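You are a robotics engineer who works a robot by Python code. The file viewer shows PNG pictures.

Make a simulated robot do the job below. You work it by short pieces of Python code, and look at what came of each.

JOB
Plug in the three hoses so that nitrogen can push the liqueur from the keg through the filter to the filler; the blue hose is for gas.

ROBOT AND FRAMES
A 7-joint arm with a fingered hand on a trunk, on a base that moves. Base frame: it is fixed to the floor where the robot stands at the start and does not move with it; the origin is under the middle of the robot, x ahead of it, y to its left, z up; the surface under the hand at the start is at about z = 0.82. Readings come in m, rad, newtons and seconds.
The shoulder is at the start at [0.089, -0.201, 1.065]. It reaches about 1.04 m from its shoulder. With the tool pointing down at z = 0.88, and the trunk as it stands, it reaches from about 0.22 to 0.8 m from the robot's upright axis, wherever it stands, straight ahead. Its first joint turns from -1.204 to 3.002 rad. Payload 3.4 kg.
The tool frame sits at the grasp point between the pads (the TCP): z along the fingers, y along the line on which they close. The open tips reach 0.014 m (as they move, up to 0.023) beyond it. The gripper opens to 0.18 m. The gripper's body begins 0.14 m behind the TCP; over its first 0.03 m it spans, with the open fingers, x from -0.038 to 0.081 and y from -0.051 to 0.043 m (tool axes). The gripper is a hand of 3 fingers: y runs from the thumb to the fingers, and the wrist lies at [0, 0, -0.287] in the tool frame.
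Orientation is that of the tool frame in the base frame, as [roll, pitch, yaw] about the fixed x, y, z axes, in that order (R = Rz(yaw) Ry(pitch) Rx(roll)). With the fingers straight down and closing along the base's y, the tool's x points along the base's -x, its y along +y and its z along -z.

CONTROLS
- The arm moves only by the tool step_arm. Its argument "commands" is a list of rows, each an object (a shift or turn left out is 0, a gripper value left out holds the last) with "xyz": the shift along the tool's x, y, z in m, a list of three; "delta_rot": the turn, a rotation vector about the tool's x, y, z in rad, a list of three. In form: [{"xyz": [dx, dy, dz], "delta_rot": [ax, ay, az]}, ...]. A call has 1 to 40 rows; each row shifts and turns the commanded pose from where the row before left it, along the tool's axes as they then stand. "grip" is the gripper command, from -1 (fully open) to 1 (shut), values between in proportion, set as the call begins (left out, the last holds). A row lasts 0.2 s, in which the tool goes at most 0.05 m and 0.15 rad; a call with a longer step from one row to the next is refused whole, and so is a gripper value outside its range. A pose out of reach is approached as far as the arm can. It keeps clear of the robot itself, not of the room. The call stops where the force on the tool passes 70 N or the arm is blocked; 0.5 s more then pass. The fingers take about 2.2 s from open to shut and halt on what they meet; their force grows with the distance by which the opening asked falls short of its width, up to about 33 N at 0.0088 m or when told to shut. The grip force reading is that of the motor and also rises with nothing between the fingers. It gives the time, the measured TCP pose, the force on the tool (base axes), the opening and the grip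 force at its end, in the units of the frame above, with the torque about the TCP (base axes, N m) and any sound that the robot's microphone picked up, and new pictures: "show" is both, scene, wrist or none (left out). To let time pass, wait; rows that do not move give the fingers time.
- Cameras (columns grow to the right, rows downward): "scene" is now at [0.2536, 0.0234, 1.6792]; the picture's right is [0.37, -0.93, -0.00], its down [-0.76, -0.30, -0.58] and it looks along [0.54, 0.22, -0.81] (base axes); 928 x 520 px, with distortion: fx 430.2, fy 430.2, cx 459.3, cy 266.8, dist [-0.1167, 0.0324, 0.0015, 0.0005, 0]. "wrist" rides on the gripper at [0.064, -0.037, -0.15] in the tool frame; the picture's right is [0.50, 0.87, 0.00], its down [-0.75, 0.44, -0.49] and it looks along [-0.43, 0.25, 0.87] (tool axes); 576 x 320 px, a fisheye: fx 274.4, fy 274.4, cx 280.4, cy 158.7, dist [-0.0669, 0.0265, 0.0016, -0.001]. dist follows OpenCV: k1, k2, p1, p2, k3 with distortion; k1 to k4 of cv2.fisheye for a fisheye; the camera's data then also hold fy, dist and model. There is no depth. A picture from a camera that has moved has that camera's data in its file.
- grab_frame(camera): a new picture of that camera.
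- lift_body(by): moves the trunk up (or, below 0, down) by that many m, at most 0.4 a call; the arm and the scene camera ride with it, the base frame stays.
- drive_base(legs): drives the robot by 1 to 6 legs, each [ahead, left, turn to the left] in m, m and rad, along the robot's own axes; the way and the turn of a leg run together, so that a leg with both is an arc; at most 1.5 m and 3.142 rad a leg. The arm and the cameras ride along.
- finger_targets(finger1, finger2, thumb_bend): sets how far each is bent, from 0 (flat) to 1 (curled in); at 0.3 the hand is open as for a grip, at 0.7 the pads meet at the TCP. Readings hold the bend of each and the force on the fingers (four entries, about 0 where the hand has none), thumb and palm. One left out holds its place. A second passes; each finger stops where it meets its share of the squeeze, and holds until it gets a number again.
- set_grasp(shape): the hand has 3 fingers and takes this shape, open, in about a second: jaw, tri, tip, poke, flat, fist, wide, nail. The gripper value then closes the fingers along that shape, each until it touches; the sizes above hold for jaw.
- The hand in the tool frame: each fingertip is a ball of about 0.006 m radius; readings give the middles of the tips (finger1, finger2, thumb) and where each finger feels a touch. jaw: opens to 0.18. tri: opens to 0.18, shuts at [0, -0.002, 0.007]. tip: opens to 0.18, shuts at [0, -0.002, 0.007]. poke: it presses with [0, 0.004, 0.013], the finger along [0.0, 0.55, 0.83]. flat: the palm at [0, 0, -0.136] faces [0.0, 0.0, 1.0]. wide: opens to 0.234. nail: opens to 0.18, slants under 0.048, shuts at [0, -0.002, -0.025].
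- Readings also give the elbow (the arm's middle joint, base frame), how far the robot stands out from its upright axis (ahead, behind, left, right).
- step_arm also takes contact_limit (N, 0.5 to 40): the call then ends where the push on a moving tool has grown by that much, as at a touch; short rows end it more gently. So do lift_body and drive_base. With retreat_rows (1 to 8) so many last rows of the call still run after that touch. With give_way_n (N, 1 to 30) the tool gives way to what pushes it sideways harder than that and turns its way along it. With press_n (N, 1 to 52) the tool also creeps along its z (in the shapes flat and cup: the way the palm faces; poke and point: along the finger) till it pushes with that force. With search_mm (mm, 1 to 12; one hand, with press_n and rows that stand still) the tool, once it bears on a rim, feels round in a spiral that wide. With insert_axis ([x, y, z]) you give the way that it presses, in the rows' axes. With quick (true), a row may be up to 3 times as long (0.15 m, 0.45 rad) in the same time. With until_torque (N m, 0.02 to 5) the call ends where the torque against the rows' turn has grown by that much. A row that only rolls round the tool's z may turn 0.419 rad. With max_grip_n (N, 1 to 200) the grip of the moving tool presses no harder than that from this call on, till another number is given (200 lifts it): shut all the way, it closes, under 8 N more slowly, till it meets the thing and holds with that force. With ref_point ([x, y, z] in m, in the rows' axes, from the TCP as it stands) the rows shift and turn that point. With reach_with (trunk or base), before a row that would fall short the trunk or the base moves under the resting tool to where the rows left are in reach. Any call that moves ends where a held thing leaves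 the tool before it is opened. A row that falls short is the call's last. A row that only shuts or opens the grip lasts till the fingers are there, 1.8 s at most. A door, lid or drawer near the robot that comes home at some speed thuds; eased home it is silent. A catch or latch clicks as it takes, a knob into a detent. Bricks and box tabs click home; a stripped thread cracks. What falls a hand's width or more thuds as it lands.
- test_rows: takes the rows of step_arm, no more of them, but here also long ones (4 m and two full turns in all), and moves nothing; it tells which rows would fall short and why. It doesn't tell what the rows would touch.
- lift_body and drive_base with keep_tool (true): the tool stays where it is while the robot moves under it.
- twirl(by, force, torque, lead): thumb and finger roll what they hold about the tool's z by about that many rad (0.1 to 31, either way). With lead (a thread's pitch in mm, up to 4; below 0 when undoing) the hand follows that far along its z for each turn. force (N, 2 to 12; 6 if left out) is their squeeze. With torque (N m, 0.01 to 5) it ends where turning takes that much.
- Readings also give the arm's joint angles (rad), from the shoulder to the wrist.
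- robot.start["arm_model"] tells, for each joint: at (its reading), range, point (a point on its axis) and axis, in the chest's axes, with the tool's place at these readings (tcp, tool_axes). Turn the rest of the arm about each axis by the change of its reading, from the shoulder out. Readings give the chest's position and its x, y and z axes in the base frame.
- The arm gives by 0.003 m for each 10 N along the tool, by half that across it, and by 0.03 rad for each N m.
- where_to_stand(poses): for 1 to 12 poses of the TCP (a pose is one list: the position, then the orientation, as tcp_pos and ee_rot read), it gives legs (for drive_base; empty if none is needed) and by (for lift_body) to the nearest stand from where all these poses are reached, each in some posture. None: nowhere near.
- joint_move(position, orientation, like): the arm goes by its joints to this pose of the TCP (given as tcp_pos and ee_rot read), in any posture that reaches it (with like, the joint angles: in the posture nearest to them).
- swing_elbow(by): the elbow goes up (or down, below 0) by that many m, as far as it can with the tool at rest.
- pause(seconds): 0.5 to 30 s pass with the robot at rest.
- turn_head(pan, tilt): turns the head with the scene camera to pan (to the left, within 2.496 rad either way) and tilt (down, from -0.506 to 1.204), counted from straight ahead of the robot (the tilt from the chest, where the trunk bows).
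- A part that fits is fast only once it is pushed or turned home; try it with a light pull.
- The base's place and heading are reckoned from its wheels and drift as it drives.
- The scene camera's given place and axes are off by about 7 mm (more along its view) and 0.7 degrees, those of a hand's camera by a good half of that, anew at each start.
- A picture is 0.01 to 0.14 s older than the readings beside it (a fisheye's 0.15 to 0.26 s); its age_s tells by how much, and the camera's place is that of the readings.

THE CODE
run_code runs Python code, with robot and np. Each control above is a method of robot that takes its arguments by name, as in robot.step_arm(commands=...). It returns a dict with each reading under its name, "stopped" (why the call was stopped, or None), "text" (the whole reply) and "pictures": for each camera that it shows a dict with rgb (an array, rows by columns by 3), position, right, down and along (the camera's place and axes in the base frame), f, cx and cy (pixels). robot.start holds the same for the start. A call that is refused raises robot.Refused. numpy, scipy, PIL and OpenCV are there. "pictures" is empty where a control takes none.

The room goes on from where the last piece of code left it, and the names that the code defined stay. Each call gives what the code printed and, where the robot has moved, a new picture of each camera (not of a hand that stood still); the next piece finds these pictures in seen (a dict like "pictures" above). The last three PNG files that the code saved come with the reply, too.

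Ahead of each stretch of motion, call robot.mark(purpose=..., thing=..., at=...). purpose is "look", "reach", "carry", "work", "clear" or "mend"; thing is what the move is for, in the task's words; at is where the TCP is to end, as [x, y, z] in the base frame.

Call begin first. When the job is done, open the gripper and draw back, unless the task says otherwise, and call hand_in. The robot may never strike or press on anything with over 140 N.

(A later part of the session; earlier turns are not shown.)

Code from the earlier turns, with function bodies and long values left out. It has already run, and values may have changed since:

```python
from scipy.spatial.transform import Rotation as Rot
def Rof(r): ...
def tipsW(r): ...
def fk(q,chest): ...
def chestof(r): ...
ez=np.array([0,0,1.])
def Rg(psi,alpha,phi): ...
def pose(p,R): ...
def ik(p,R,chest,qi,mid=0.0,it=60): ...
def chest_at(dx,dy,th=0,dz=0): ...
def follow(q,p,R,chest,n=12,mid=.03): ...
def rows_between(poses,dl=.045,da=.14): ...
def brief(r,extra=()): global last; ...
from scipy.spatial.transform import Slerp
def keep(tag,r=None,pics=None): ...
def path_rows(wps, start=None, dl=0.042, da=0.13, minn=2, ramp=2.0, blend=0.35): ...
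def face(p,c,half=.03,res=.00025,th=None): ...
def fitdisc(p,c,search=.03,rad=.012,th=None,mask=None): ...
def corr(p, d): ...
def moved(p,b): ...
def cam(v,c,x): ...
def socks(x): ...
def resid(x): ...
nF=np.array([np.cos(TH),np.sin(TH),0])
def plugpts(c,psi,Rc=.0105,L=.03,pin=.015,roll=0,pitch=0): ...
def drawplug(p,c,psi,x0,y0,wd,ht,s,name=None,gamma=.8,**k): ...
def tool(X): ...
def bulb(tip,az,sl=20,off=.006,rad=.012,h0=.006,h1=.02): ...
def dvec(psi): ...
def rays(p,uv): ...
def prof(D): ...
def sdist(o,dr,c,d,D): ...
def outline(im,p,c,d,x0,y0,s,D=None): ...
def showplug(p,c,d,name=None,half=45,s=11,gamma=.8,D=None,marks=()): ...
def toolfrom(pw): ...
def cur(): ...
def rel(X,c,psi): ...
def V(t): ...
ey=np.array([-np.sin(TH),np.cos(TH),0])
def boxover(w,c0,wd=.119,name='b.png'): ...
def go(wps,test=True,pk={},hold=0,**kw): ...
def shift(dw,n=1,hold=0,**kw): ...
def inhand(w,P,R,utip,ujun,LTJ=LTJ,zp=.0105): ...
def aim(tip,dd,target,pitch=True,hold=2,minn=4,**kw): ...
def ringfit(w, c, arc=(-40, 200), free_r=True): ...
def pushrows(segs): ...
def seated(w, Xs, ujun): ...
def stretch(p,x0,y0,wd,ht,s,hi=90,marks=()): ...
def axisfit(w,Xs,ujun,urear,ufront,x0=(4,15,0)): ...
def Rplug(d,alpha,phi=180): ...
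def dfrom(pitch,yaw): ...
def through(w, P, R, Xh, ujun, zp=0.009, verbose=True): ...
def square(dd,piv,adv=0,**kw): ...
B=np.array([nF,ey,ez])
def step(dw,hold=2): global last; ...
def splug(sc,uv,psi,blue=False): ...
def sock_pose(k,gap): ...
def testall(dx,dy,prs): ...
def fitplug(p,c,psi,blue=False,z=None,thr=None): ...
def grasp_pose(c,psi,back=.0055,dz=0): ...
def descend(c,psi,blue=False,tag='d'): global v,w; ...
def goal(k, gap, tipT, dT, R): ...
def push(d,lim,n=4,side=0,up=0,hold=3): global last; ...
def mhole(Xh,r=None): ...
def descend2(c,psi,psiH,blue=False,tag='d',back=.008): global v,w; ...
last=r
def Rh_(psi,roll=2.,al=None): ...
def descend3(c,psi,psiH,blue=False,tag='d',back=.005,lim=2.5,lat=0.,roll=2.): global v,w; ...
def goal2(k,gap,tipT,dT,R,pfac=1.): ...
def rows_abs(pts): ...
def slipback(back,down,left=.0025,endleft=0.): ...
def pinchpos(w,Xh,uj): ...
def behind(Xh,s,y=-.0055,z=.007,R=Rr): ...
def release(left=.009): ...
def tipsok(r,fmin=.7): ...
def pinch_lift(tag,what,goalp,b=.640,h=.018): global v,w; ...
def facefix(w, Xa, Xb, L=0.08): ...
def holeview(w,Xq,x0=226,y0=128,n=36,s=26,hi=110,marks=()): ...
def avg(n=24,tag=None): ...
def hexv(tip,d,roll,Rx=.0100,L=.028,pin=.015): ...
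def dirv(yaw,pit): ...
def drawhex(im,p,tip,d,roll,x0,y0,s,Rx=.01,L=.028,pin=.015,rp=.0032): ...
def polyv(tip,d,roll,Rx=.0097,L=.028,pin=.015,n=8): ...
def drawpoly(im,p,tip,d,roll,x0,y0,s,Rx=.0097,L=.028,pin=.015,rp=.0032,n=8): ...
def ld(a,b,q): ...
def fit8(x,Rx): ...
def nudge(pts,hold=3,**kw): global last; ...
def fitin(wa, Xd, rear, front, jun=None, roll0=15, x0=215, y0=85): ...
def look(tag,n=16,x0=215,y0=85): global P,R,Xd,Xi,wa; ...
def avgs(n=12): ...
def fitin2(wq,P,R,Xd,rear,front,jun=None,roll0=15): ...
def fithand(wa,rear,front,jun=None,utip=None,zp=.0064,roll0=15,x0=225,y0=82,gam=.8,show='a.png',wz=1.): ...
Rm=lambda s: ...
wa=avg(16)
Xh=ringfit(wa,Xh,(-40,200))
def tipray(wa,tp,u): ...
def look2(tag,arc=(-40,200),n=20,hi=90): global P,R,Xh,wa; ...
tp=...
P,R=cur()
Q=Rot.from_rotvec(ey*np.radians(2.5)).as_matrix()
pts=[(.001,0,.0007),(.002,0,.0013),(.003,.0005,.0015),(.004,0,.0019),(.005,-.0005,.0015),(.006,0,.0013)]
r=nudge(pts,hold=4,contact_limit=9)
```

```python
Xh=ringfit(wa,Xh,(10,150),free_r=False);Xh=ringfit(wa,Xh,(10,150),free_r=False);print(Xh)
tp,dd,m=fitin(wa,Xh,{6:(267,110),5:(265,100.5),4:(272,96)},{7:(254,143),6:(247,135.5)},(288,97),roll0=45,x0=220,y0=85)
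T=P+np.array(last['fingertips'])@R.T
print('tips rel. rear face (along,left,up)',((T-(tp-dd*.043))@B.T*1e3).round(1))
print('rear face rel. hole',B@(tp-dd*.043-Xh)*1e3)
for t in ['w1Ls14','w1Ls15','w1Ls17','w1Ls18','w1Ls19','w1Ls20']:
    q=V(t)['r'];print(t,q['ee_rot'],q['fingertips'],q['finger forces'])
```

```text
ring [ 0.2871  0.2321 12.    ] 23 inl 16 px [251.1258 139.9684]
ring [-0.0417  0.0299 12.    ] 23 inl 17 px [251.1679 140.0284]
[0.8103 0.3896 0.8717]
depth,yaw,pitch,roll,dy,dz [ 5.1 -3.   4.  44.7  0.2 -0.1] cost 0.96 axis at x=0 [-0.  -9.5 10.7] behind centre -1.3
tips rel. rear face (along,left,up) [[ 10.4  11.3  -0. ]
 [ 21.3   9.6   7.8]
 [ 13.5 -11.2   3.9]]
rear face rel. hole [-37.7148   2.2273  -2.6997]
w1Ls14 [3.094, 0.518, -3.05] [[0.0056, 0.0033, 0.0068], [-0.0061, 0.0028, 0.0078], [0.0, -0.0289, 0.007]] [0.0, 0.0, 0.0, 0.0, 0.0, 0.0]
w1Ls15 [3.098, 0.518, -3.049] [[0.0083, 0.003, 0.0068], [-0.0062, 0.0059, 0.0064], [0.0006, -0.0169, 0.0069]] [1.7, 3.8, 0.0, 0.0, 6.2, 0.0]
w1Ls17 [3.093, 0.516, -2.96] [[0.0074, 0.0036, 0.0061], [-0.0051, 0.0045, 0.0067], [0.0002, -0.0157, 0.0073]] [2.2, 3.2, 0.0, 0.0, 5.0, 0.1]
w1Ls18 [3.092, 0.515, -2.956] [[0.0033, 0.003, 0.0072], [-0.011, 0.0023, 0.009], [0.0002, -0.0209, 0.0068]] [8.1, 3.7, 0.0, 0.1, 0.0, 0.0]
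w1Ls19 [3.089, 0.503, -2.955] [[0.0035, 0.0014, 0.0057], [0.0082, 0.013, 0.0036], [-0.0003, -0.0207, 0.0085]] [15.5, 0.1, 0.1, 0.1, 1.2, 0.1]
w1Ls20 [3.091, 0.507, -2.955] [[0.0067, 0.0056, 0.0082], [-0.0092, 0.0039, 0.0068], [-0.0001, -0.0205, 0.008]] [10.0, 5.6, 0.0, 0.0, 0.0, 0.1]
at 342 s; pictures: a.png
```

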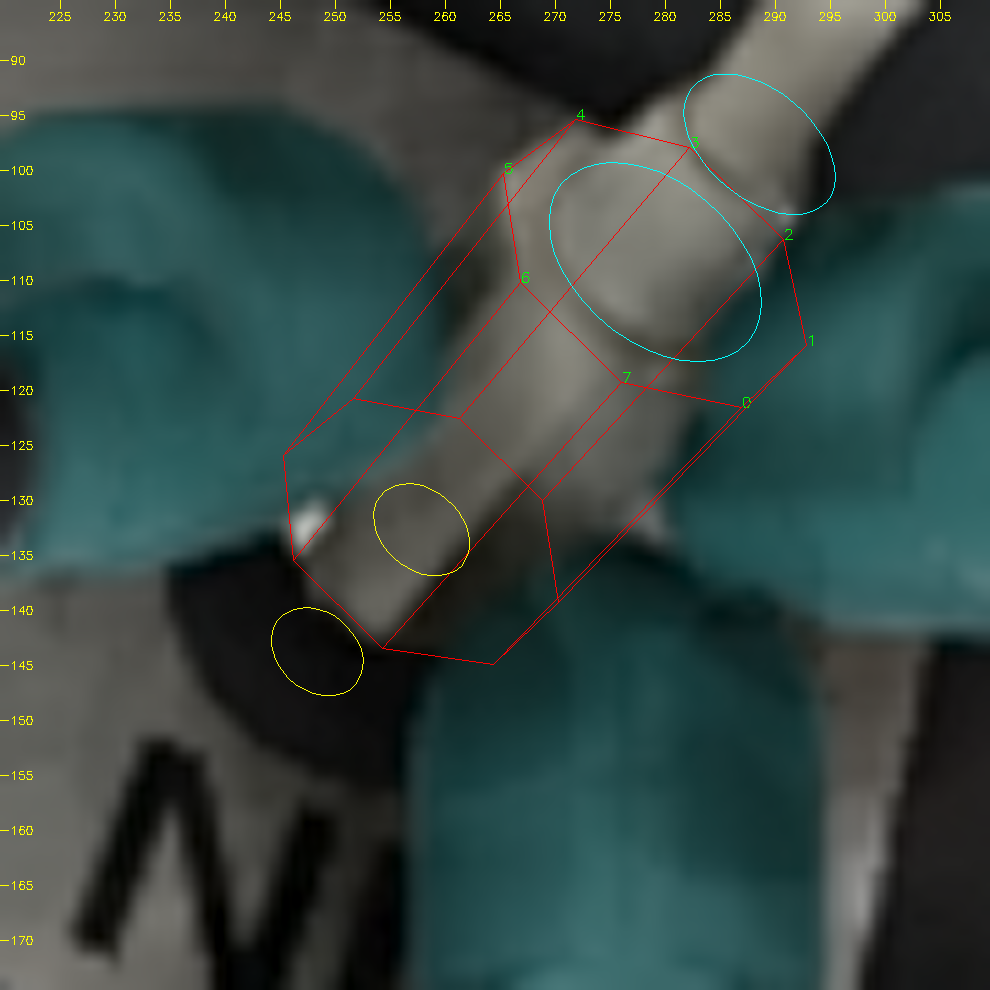

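```python
P,R=cur()
Rn=Rot.from_rotvec(ez*np.radians(9.5)).as_matrix()@Rot.from_rotvec(ey*np.radians(-1.5)).as_matrix()@R
RF=Xh+B.T@np.array([-.0378,.0012,-.003])
Pn=RF+B.T@np.array([-.0075,.0088,0])-Rn@np.array([.006,.0035,.007]);print('move',B@(Pn-P)*1e3)
robot.mark(purpose="reach",thing="white hose plug in FILTER IN",at=[float(x) for x in Pn])
r=robot.finger_targets(thumb_bend=.60);brief(r)
sl=Slerp([0,1],Rot.from_matrix([R,Rn]))
wps=[(P+ey*.003-nF*.001,R),(Pn+ey*.004+nF*.004,sl(.75).as_matrix()),(Pn+ey*.0025,Rn),(Pn,Rn)]
r=go(wps,pk=dict(dl=.005,da=.05,ramp=1),hold=3)
if r and r['stopped'] and 'left the tool' in r['stopped']:
    r=go(wps,pk=dict(dl=.005,da=.05,ramp=1),hold=3)
look2('w2Ls9',arc=(-30,190))
```

```text
move [-15.4437  -4.0786  -2.0226]
{'stopped': None, 't': 343.6, 'tcp_pos': [0.7824, 0.3989, 0.8809], 'ee_rot': [3.102, 0.517, -3.135], 'force': [0.2, 1.9, 0.7], 'torque': [0.0, -0.02, 0.02], 'finger_gap': 0.0162, 'gripper_force': 1.6, 'bend': [0.71, 0.69, 0.6], 'finger forces': [2.7, 0.0, 0.1, 0.1, 0.0, 0.0], 'fingertips': [[0.0023, 0.0015, 0.0086], [-0.0077, 0.003, 0.0081], [-0.0002, -0.0285, 0.007]], 'joint angles': [1.452, 0.515, -0.845, 1.712, -2.257, 1.787, 2.402]}
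  + mean force [-1.24, 0.77, 0.82]
  + touch [[0.0013, 0.0002, 0.0095], None, None]
{'stopped': None, 't': 346.3, 'tcp_pos': [0.7659, 0.3942, 0.8788], 'ee_rot': [3.098, 0.545, -2.968], 'force': [0.0, 1.4, 0.4], 'torque': [-0.01, 0.0, 0.04], 'finger_gap': 0.018, 'gripper_force': 0.6, 'bend': [0.7, 0.7, 0.6], 'finger forces': [0.1, 1.0, 0.0, 0.0, 0.0, 0.2], 'fingertips': [[0.0063, 0.0026, 0.0073], [-0.0052, 0.0041, 0.0065], [-0.0002, -0.0285, 0.007]], 'joint angles': [1.405, 0.595, -0.817, 1.798, -2.18, 1.71, 2.262]}
  + mean force [-0.28, 0.57, 0.19]
  + touch [None, [-0.0031, 0.0002, 0.0073], None]
  + joints allow a turn about the tool's z of [1.047, -5.411]
rows 7 err mm [-1.0794 -0.758   1.1135] deg [ 0.0715 -0.1967  0.0635]
ring [ 0.6708  2.0273 12.0215] 36 inl 33 px [239.3291 149.7307]
ring [ 0.0064  0.0445 11.9697] 37 inl 30 px [239.3027 149.7764]
hole px [239.3  149.78] TCP-face [43.8 -6.6 -4.6]
at 346 s; pictures: scene, wrist, a.png, b.png
```

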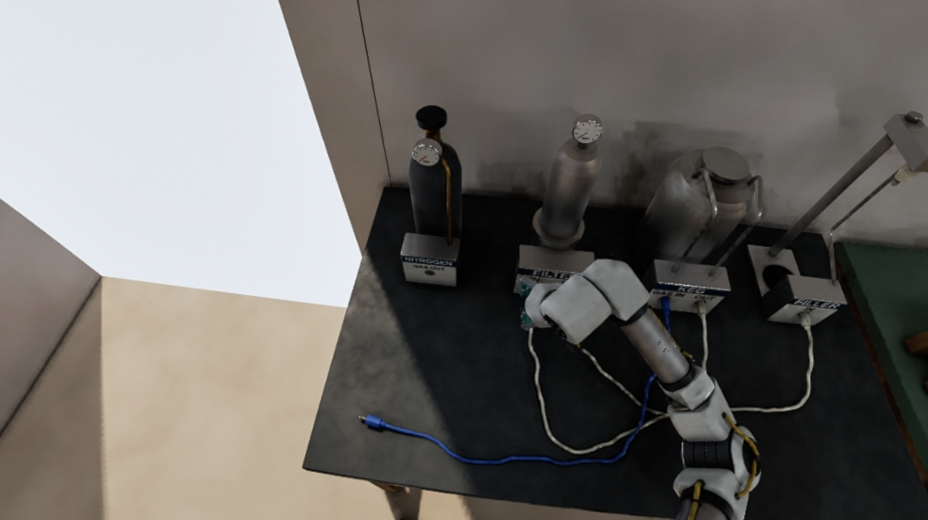

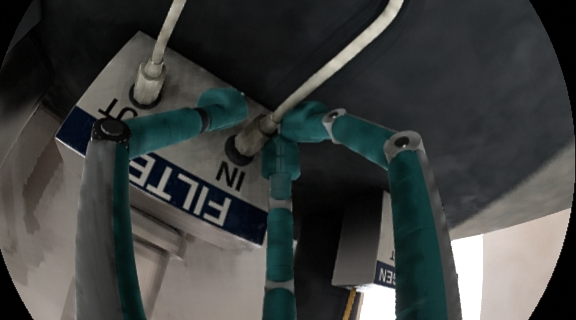

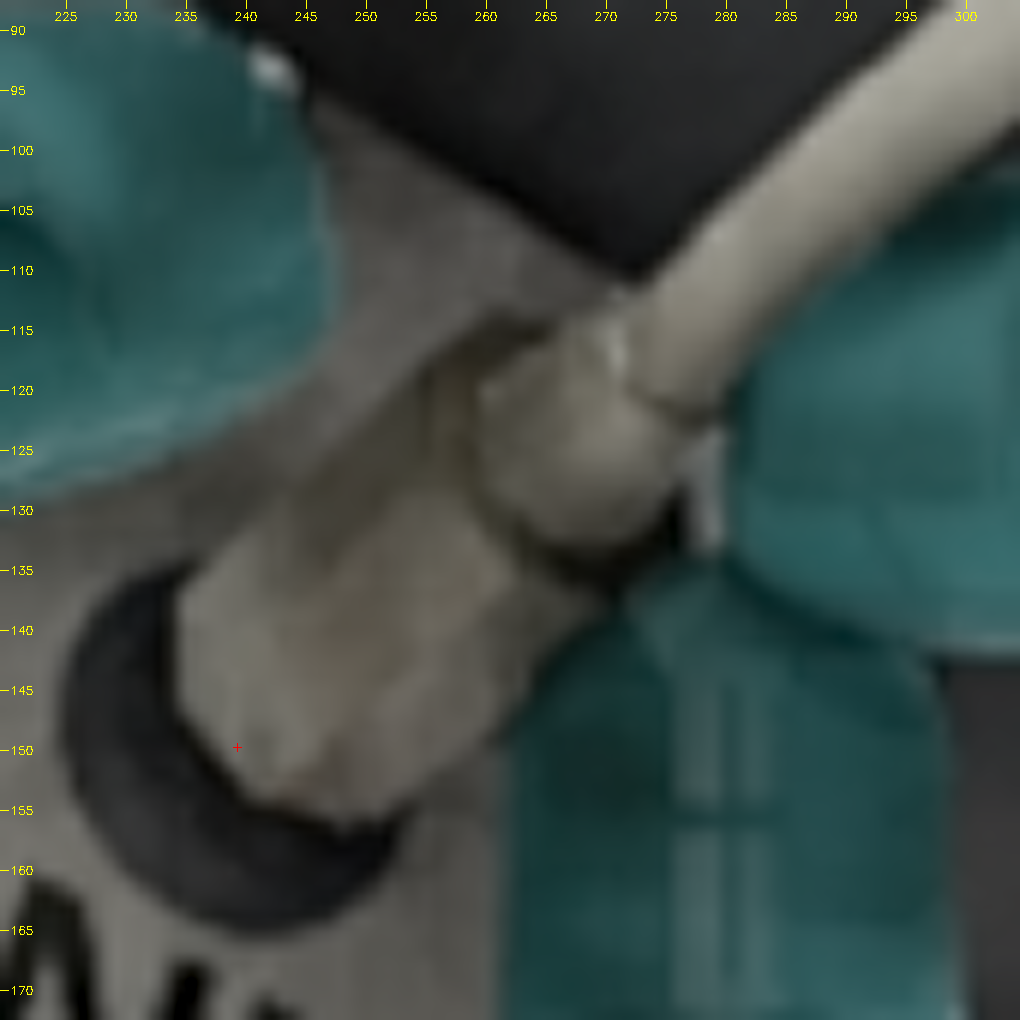

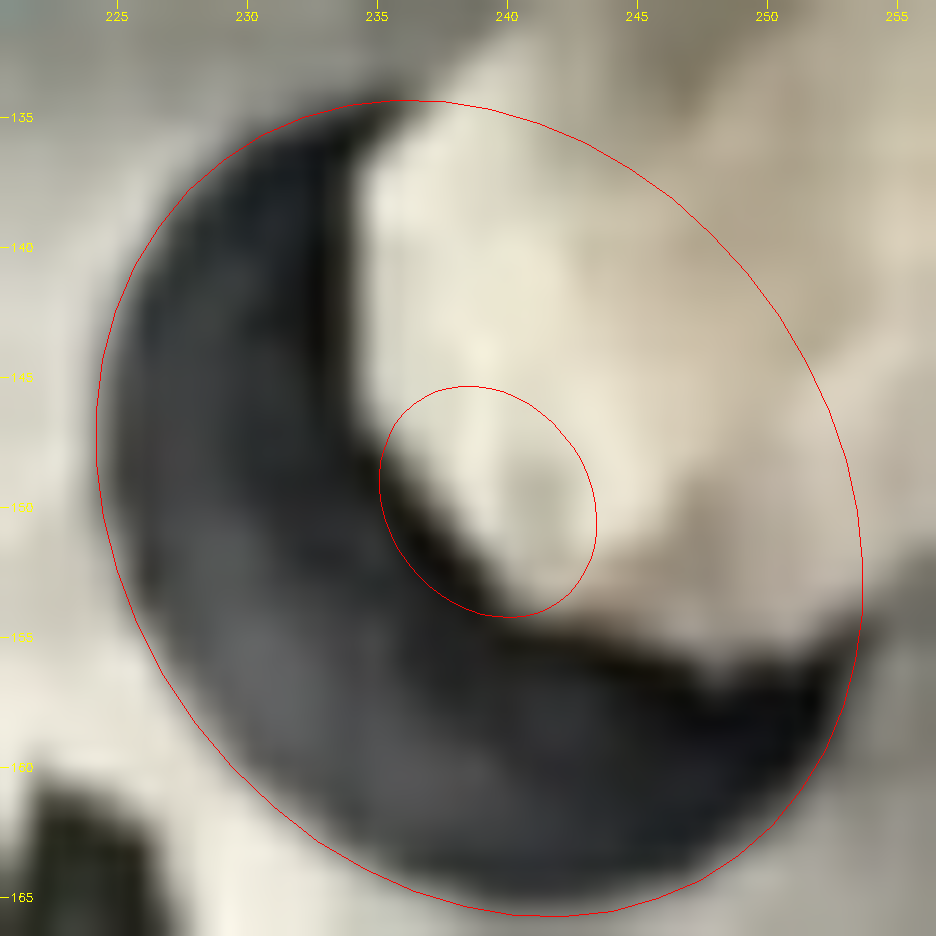

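```python
tp,dd,m=fitin(wa,Xh,{5:(255,118),4:(261,113.5),7:(262.5,136)},{5:(234.3,137),6:(234.3,146.5),7:(241,154.5),0:(251,156.3)},(276.3,117),roll0=45,x0=215,y0=88)
T=P+np.array(last['fingertips'])@R.T
print('tips rel. rear face (along,left,up)',((T-(tp-dd*.043))@B.T*1e3).round(1))
print('rear face rel. hole',B@(tp-dd*.043-Xh)*1e3)
```

```text
depth,yaw,pitch,roll,dy,dz [ 5.8  1.5  3.2 42.1  0.1 -0.2] cost 1.93 axis at x=0 [ 0.  -8.5  7.8] behind centre 15.2
tips rel. rear face (along,left,up) [[ -8.7  10.   -2.5]
 [  0.4  12.9   4.2]
 [  1.9 -19.8  -0. ]]
rear face rel. hole [-37.1608  -0.8407  -2.2967]
at 346 s; pictures: a.png
```

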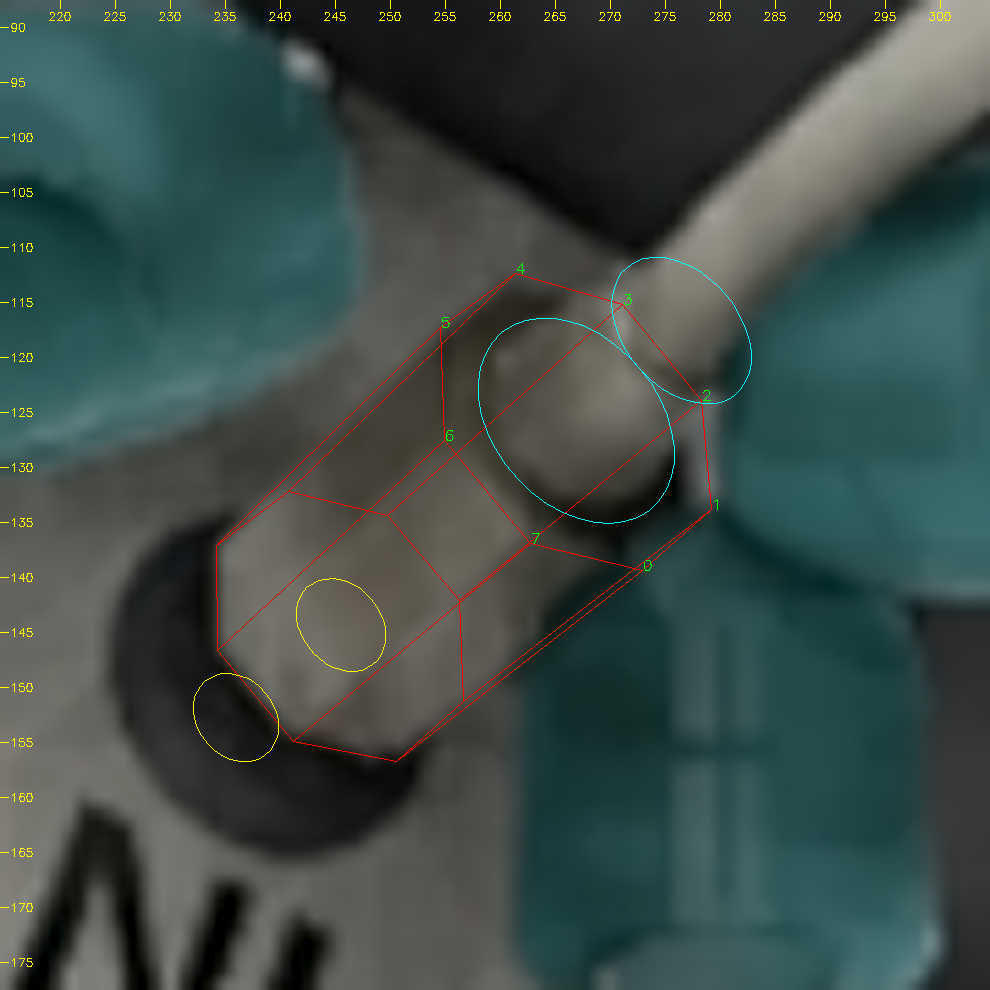

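```python
Pa=np.array(last['tcp_pos'])
robot.mark(purpose="work",thing="white hose plug into FILTER IN",at=[float(x) for x in Pa+nF*.015])
r=nudge([(.0015,0,.0006),(.003,-.0003,.0012)],hold=0)
r=robot.finger_targets(thumb_bend=.65);brief(r)
r=nudge([(0,-.001,.0004),(.001,-.002,.0009),(.0022,-.0024,.0014),(.0034,-.0024,.0018),(.0046,-.0024,.002)],hold=3,contact_limit=9);mhole(Xh);print(r.get('touch'))
look2('w2Ls10',arc=(-10,170))
```

```text
pos [ 2.9 -0.9  0.9] F [-0.1  0.2  0.9] T [-0.02, 0.0, 0.0] ff [0.1, 0.1, 0.0, 0.0, 0.1, 0.1] tips [[6.3, 3.3, 8.4], [-4.2, 3.0, 5.6], [-0.2, -28.5, 7.0]] None None
{'stopped': None, 't': 348.5, 'tcp_pos': [0.7689, 0.393, 0.8798], 'ee_rot': [3.098, 0.545, -2.968], 'force': [0.2, 0.1, 0.1], 'torque': [0.0, -0.05, 0.0], 'finger_gap': 0.0065, 'gripper_force': 3.0, 'bend': [0.7, 0.7, 0.64], 'finger forces': [0.0, 2.7, 0.0, 0.1, 2.4, 0.0], 'fingertips': [[0.0063, 0.0033, 0.0084], [-0.0056, 0.0036, 0.0074], [0.0005, -0.0175, 0.0065]], 'joint angles': [1.41, 0.592, -0.815, 1.787, -2.18, 1.71, 2.255]}
  + mean force [0.1, -0.17, 0.37]
  + touch [None, [-0.0047, 0.0001, 0.0106], [-0.0002, -0.0133, 0.0076]]
pos [ 5.9 -1.8  1.8] F [-2.   1.6  0.9] T [0.03, 0.03, 0.05] ff [3.0, 2.8, 0.0, 0.1, 0.0, 0.0] tips [[6.1, 1.3, 7.1], [-6.1, 3.0, 7.9], [-0.1, -17.9, 7.1]] None None
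M about hole [ 0.024  0.051 -0.002]
[[0.0011, -0.0004, 0.009], [-0.0058, 0.0004, 0.0143], None]
ring [-1.3166 -2.1786 12.382 ] 29 inl 23 px [247.687  143.2692]
ring [ 0.0876  0.1014 12.3454] 29 inl 22 px [247.5445 143.3224]
hole px [247.54 143.32] TCP-face [38.  -4.3 -9.1]
at 350 s; pictures: scene, wrist, a.png, b.png
```

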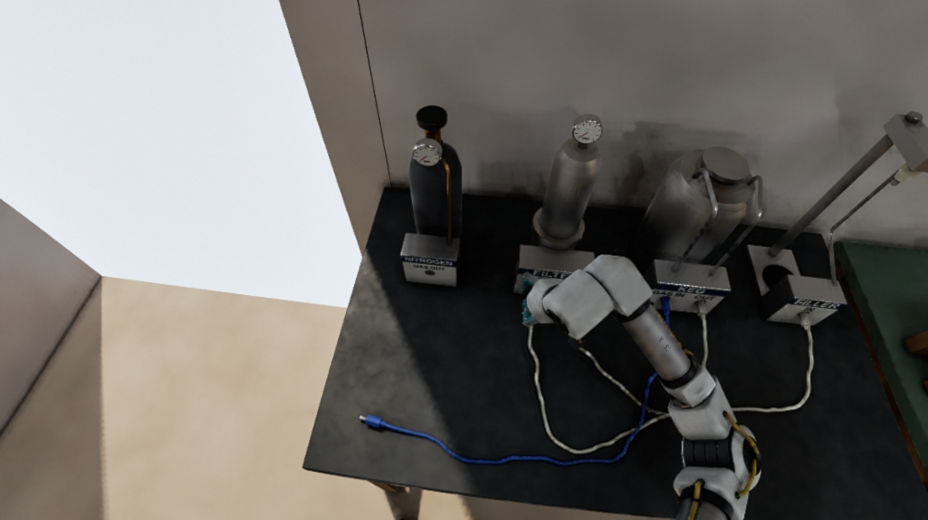

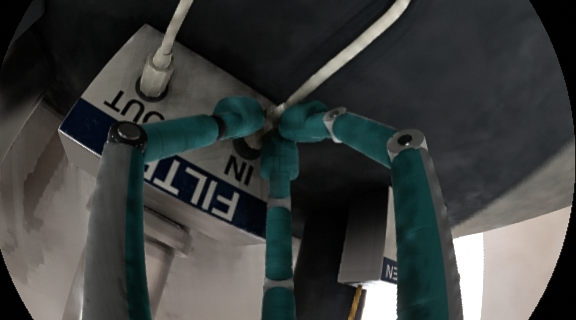

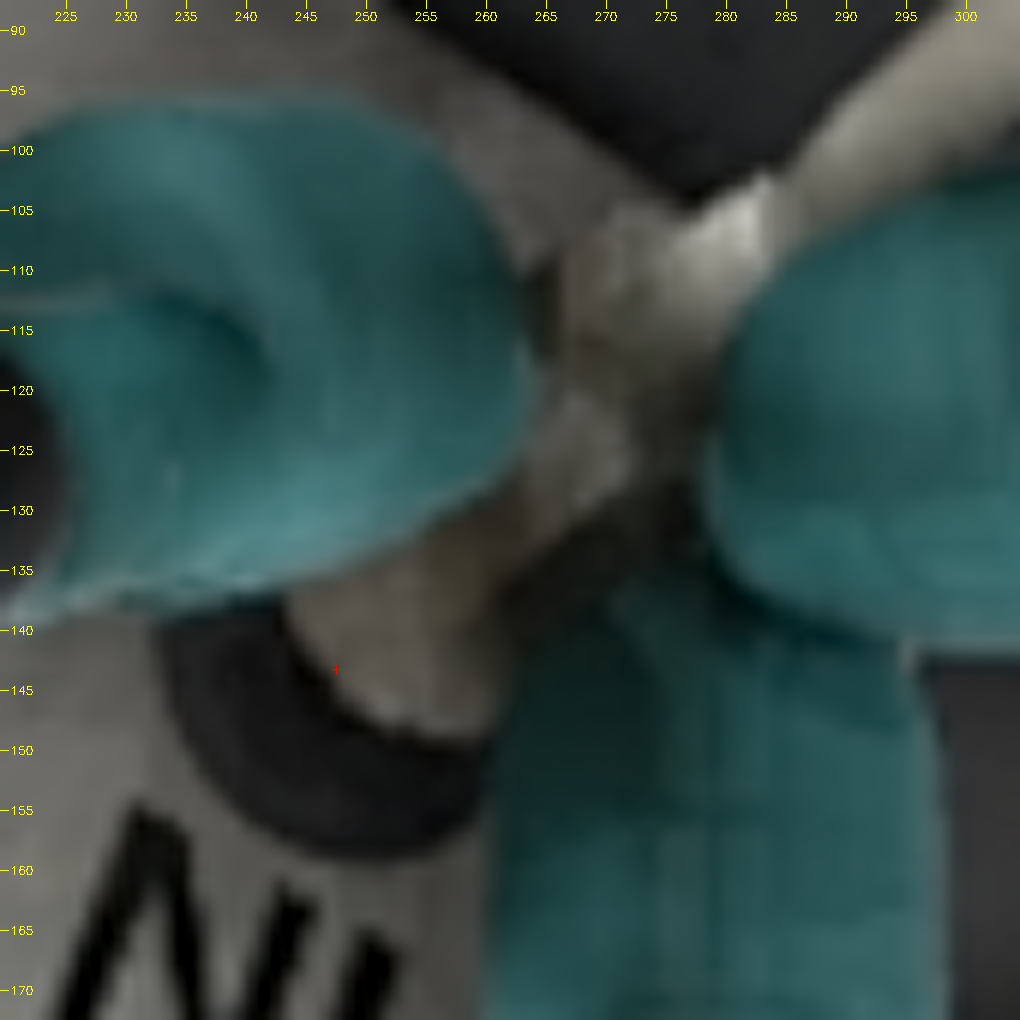

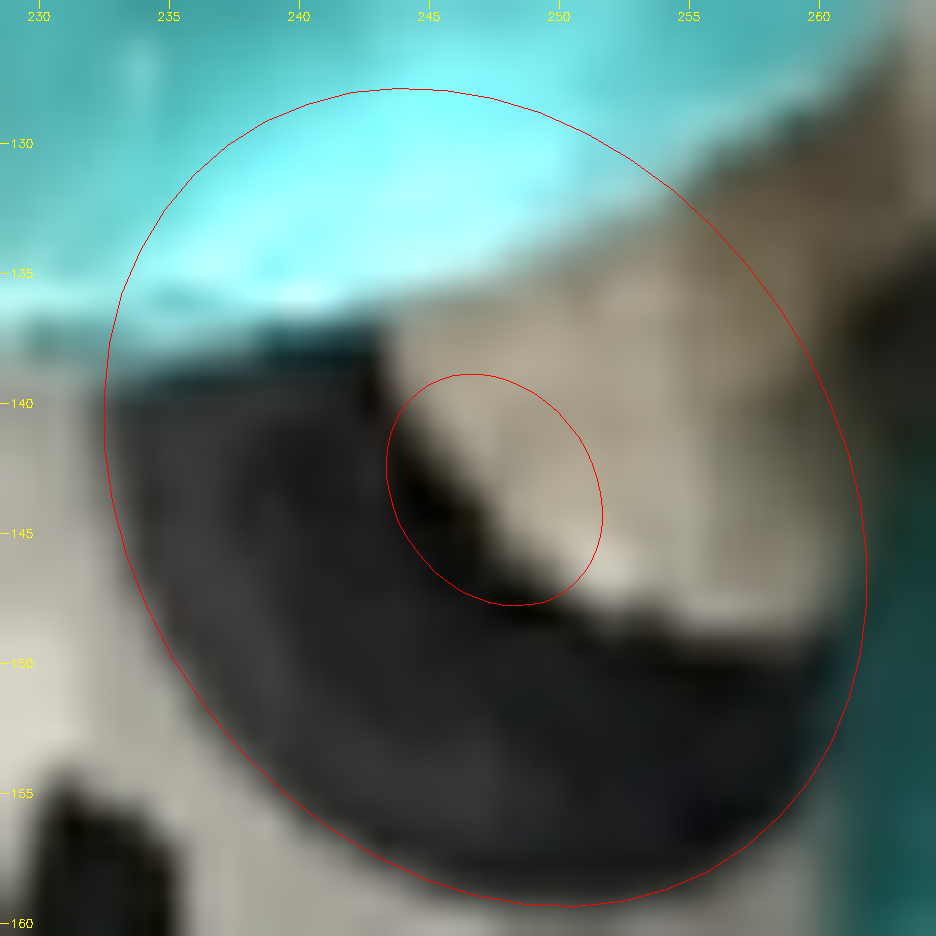

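```python
Xh=ringfit(wa,Xh,(-10,170),free_r=False)
tp,dd,m=fitin(wa,Xh,{5:(266,108),4:(272,104.5),7:(272.5,126)},{6:(243.2,138.5),7:(249.3,146.7),0:(259.5,149.5)},None,roll0=45,x0=215,y0=88)
T=P+np.array(last['fingertips'])@R.T
print('tips rel. rear face (along,left,up)',((T-(tp-dd*.043))@B.T*1e3).round(1))
print('rear face rel. hole',B@(tp-dd*.043-Xh)*1e3)
```

```text
ring [-0.0573  0.4532 12.    ] 29 inl 23 px [247.4245 143.8689]
depth,yaw,pitch,roll,dy,dz [ 5.2  1.8  5.2 37.1  0.1 -0.2] cost 1.36 axis at x=0 [ 0.  -6.8 13.2] behind centre 6.5
tips rel. rear face (along,left,up) [[ -2.2   6.6   3.1]
 [  8.3  10.    8.8]
 [  6.4 -11.5   5.5]]
rear face rel. hole [-37.6071  -1.0796  -3.5852]
at 350 s; pictures: a.png
```

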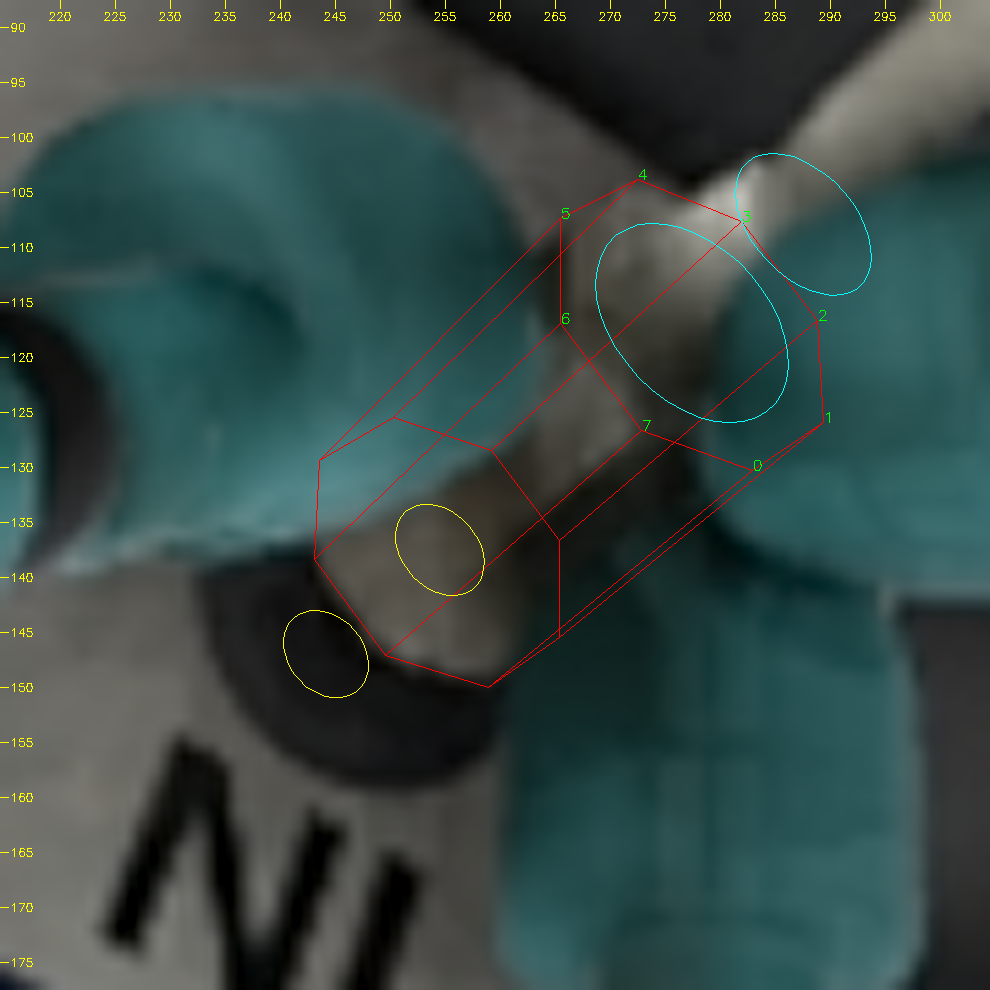

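```python
r=robot.finger_targets(finger2=.683);brief(r)
r=nudge([(.001*i,0,0) for i in range(1,7)],hold=3,contact_limit=10);mhole(Xh);print(r.get('touch'))
look2('w2Ls11',arc=(-10,170))
```

```text
{'stopped': None, 't': 351.8, 'tcp_pos': [0.7721, 0.3927, 0.8799], 'ee_rot': [3.099, 0.542, -2.967], 'force': [-3.2, 1.0, -0.7], 'torque': [-0.02, 0.0, 0.01], 'finger_gap': 0.0052, 'gripper_force': 1.9, 'bend': [0.71, 0.69, 0.64], 'finger forces': [3.6, 0.1, 0.1, 0.0, 0.5, 0.0], 'fingertips': [[0.0048, 0.0017, 0.006], [-0.0081, 0.0047, 0.0078], [-0.0001, -0.0179, 0.0071]], 'joint angles': [1.414, 0.592, -0.813, 1.773, -2.176, 1.707, 2.243]}
  + mean force [-2.85, 0.74, 0.61]
  + touch [[0.0027, 0.0027, 0.01], None, [-0.0009, -0.0137, 0.0106]]
pos [ 5.8 -3.3  3. ] F [-0.9 -0.3  0.7] T [0.02, -0.01, -0.01] ff [0.4, 0.6, 0.1, 0.0, 0.1, 0.0] tips [[4.0, 2.3, 4.8], [-8.1, 4.7, 7.8], [-0.1, -17.9, 7.1]] stopped in row 3: the held thing left the tool; the commanded pose is now the measured one None
M about hole [0.024 0.008 0.002]
[[0.001, 0.002, 0.0083], [-0.0064, 0.0008, 0.0116], None]
ring [ 2.5947  0.3671 11.961 ] 29 inl 21 px [248.3666 144.3935]
ring [-0.0326 -0.0157 11.942 ] 30 inl 25 px [248.4107 144.3982]
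hole px [248.41 144.4 ] TCP-face [37.6 -3.6 -8.5]
at 353 s; pictures: scene, wrist, a.png, b.png
```

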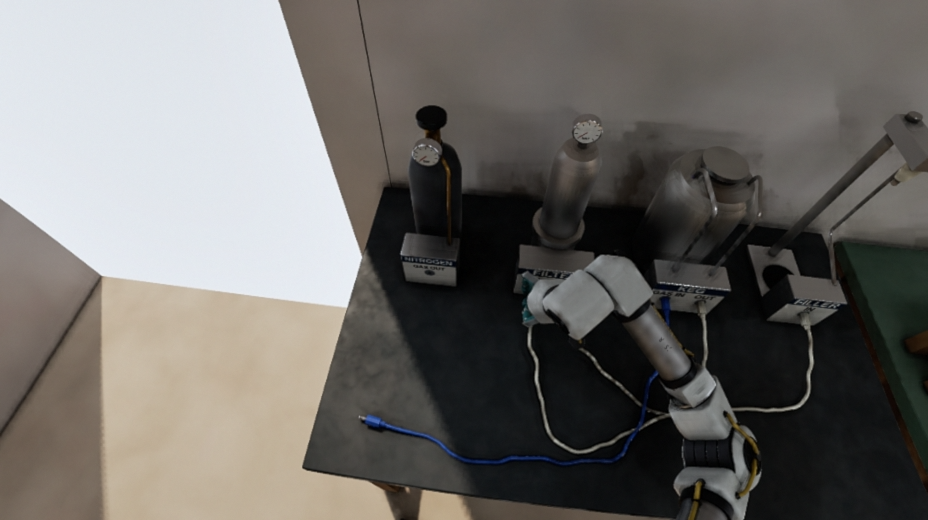

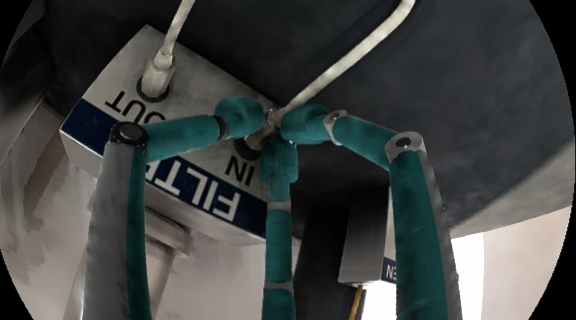

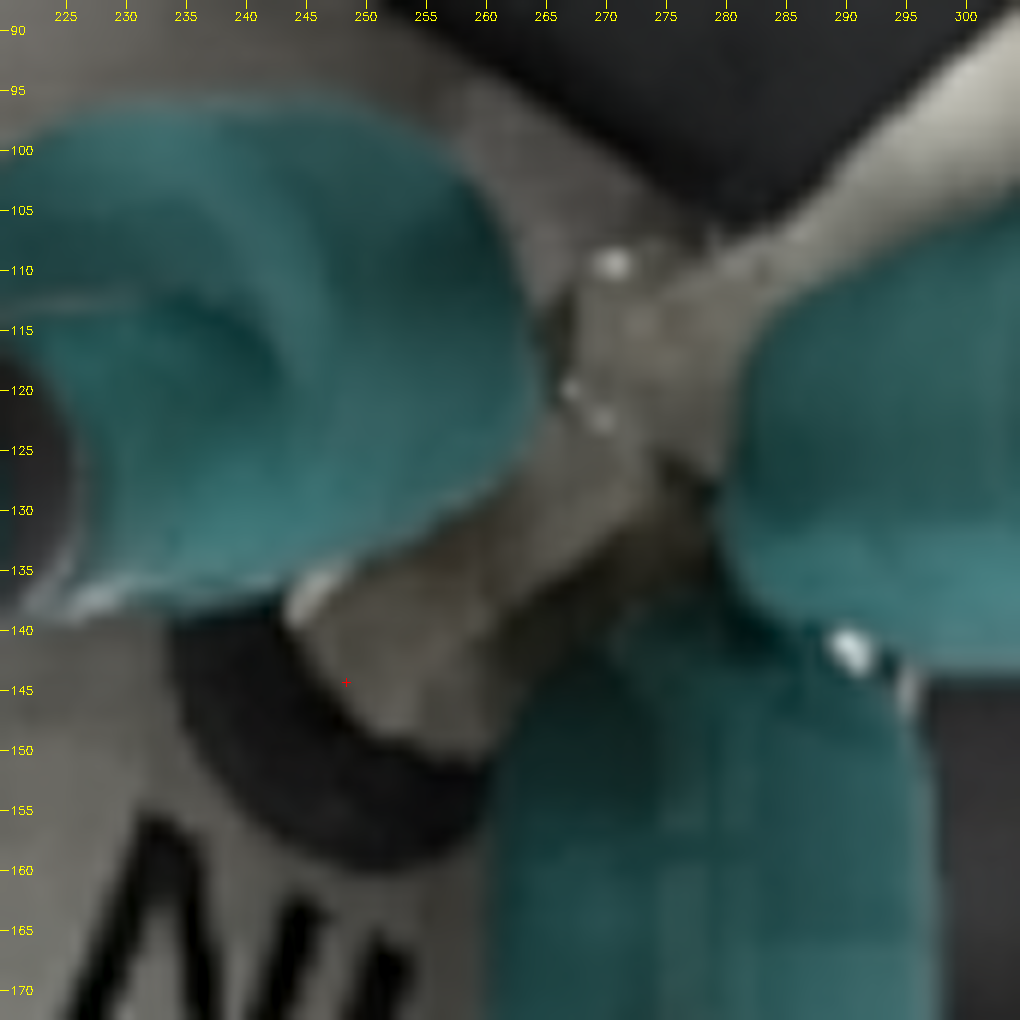

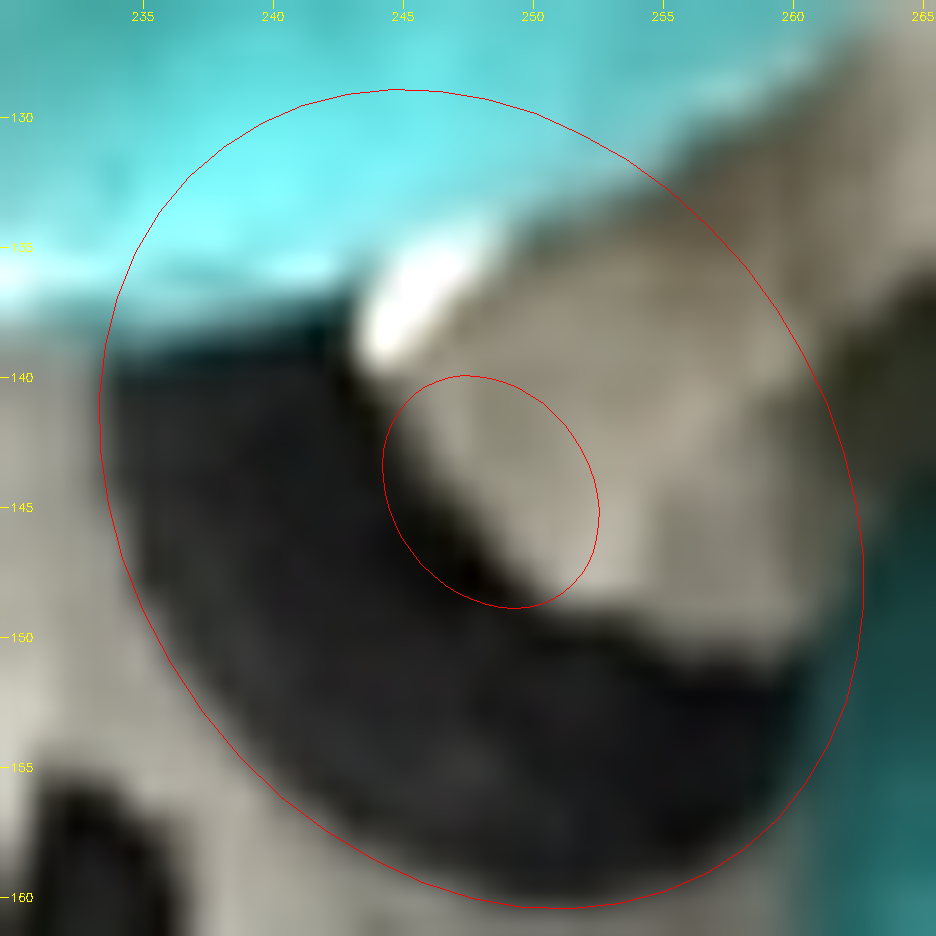

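```python
r=nudge([(.001*i,0,-.00008*i) for i in range(1,8)],hold=3,contact_limit=10);mhole(Xh);print(r.get('touch'))
look2('w2Ls12',arc=(-10,170))
```

```text
pos [9.4 1.  3.3] F [-3.6  3.1  1.8] T [0.03, 0.03, -0.02] ff [6.0, 0.1, 0.1, 0.0, 2.4, 0.1] tips [[6.7, 2.1, 8.8], [-8.1, 4.7, 7.8], [0.0, -19.3, 7.7]] stopped in row 8: the held thing left the tool; the commanded pose is now the measured one None
M about hole [ 0.017  0.057 -0.096]
[[0.0061, -0.0014, 0.0122], None, [0.0011, -0.016, 0.0111]]
ring [-0.5622 -1.8566 12.0419] 25 inl 23 px [245.3781 137.7353]
ring [-0.013  -0.0327 12.0558] 25 inl 22 px [245.407  137.7078]
hole px [245.41 137.71] TCP-face [ 34.7  -8.1 -10.3]
at 355 s; pictures: scene, wrist, a.png, b.png
```

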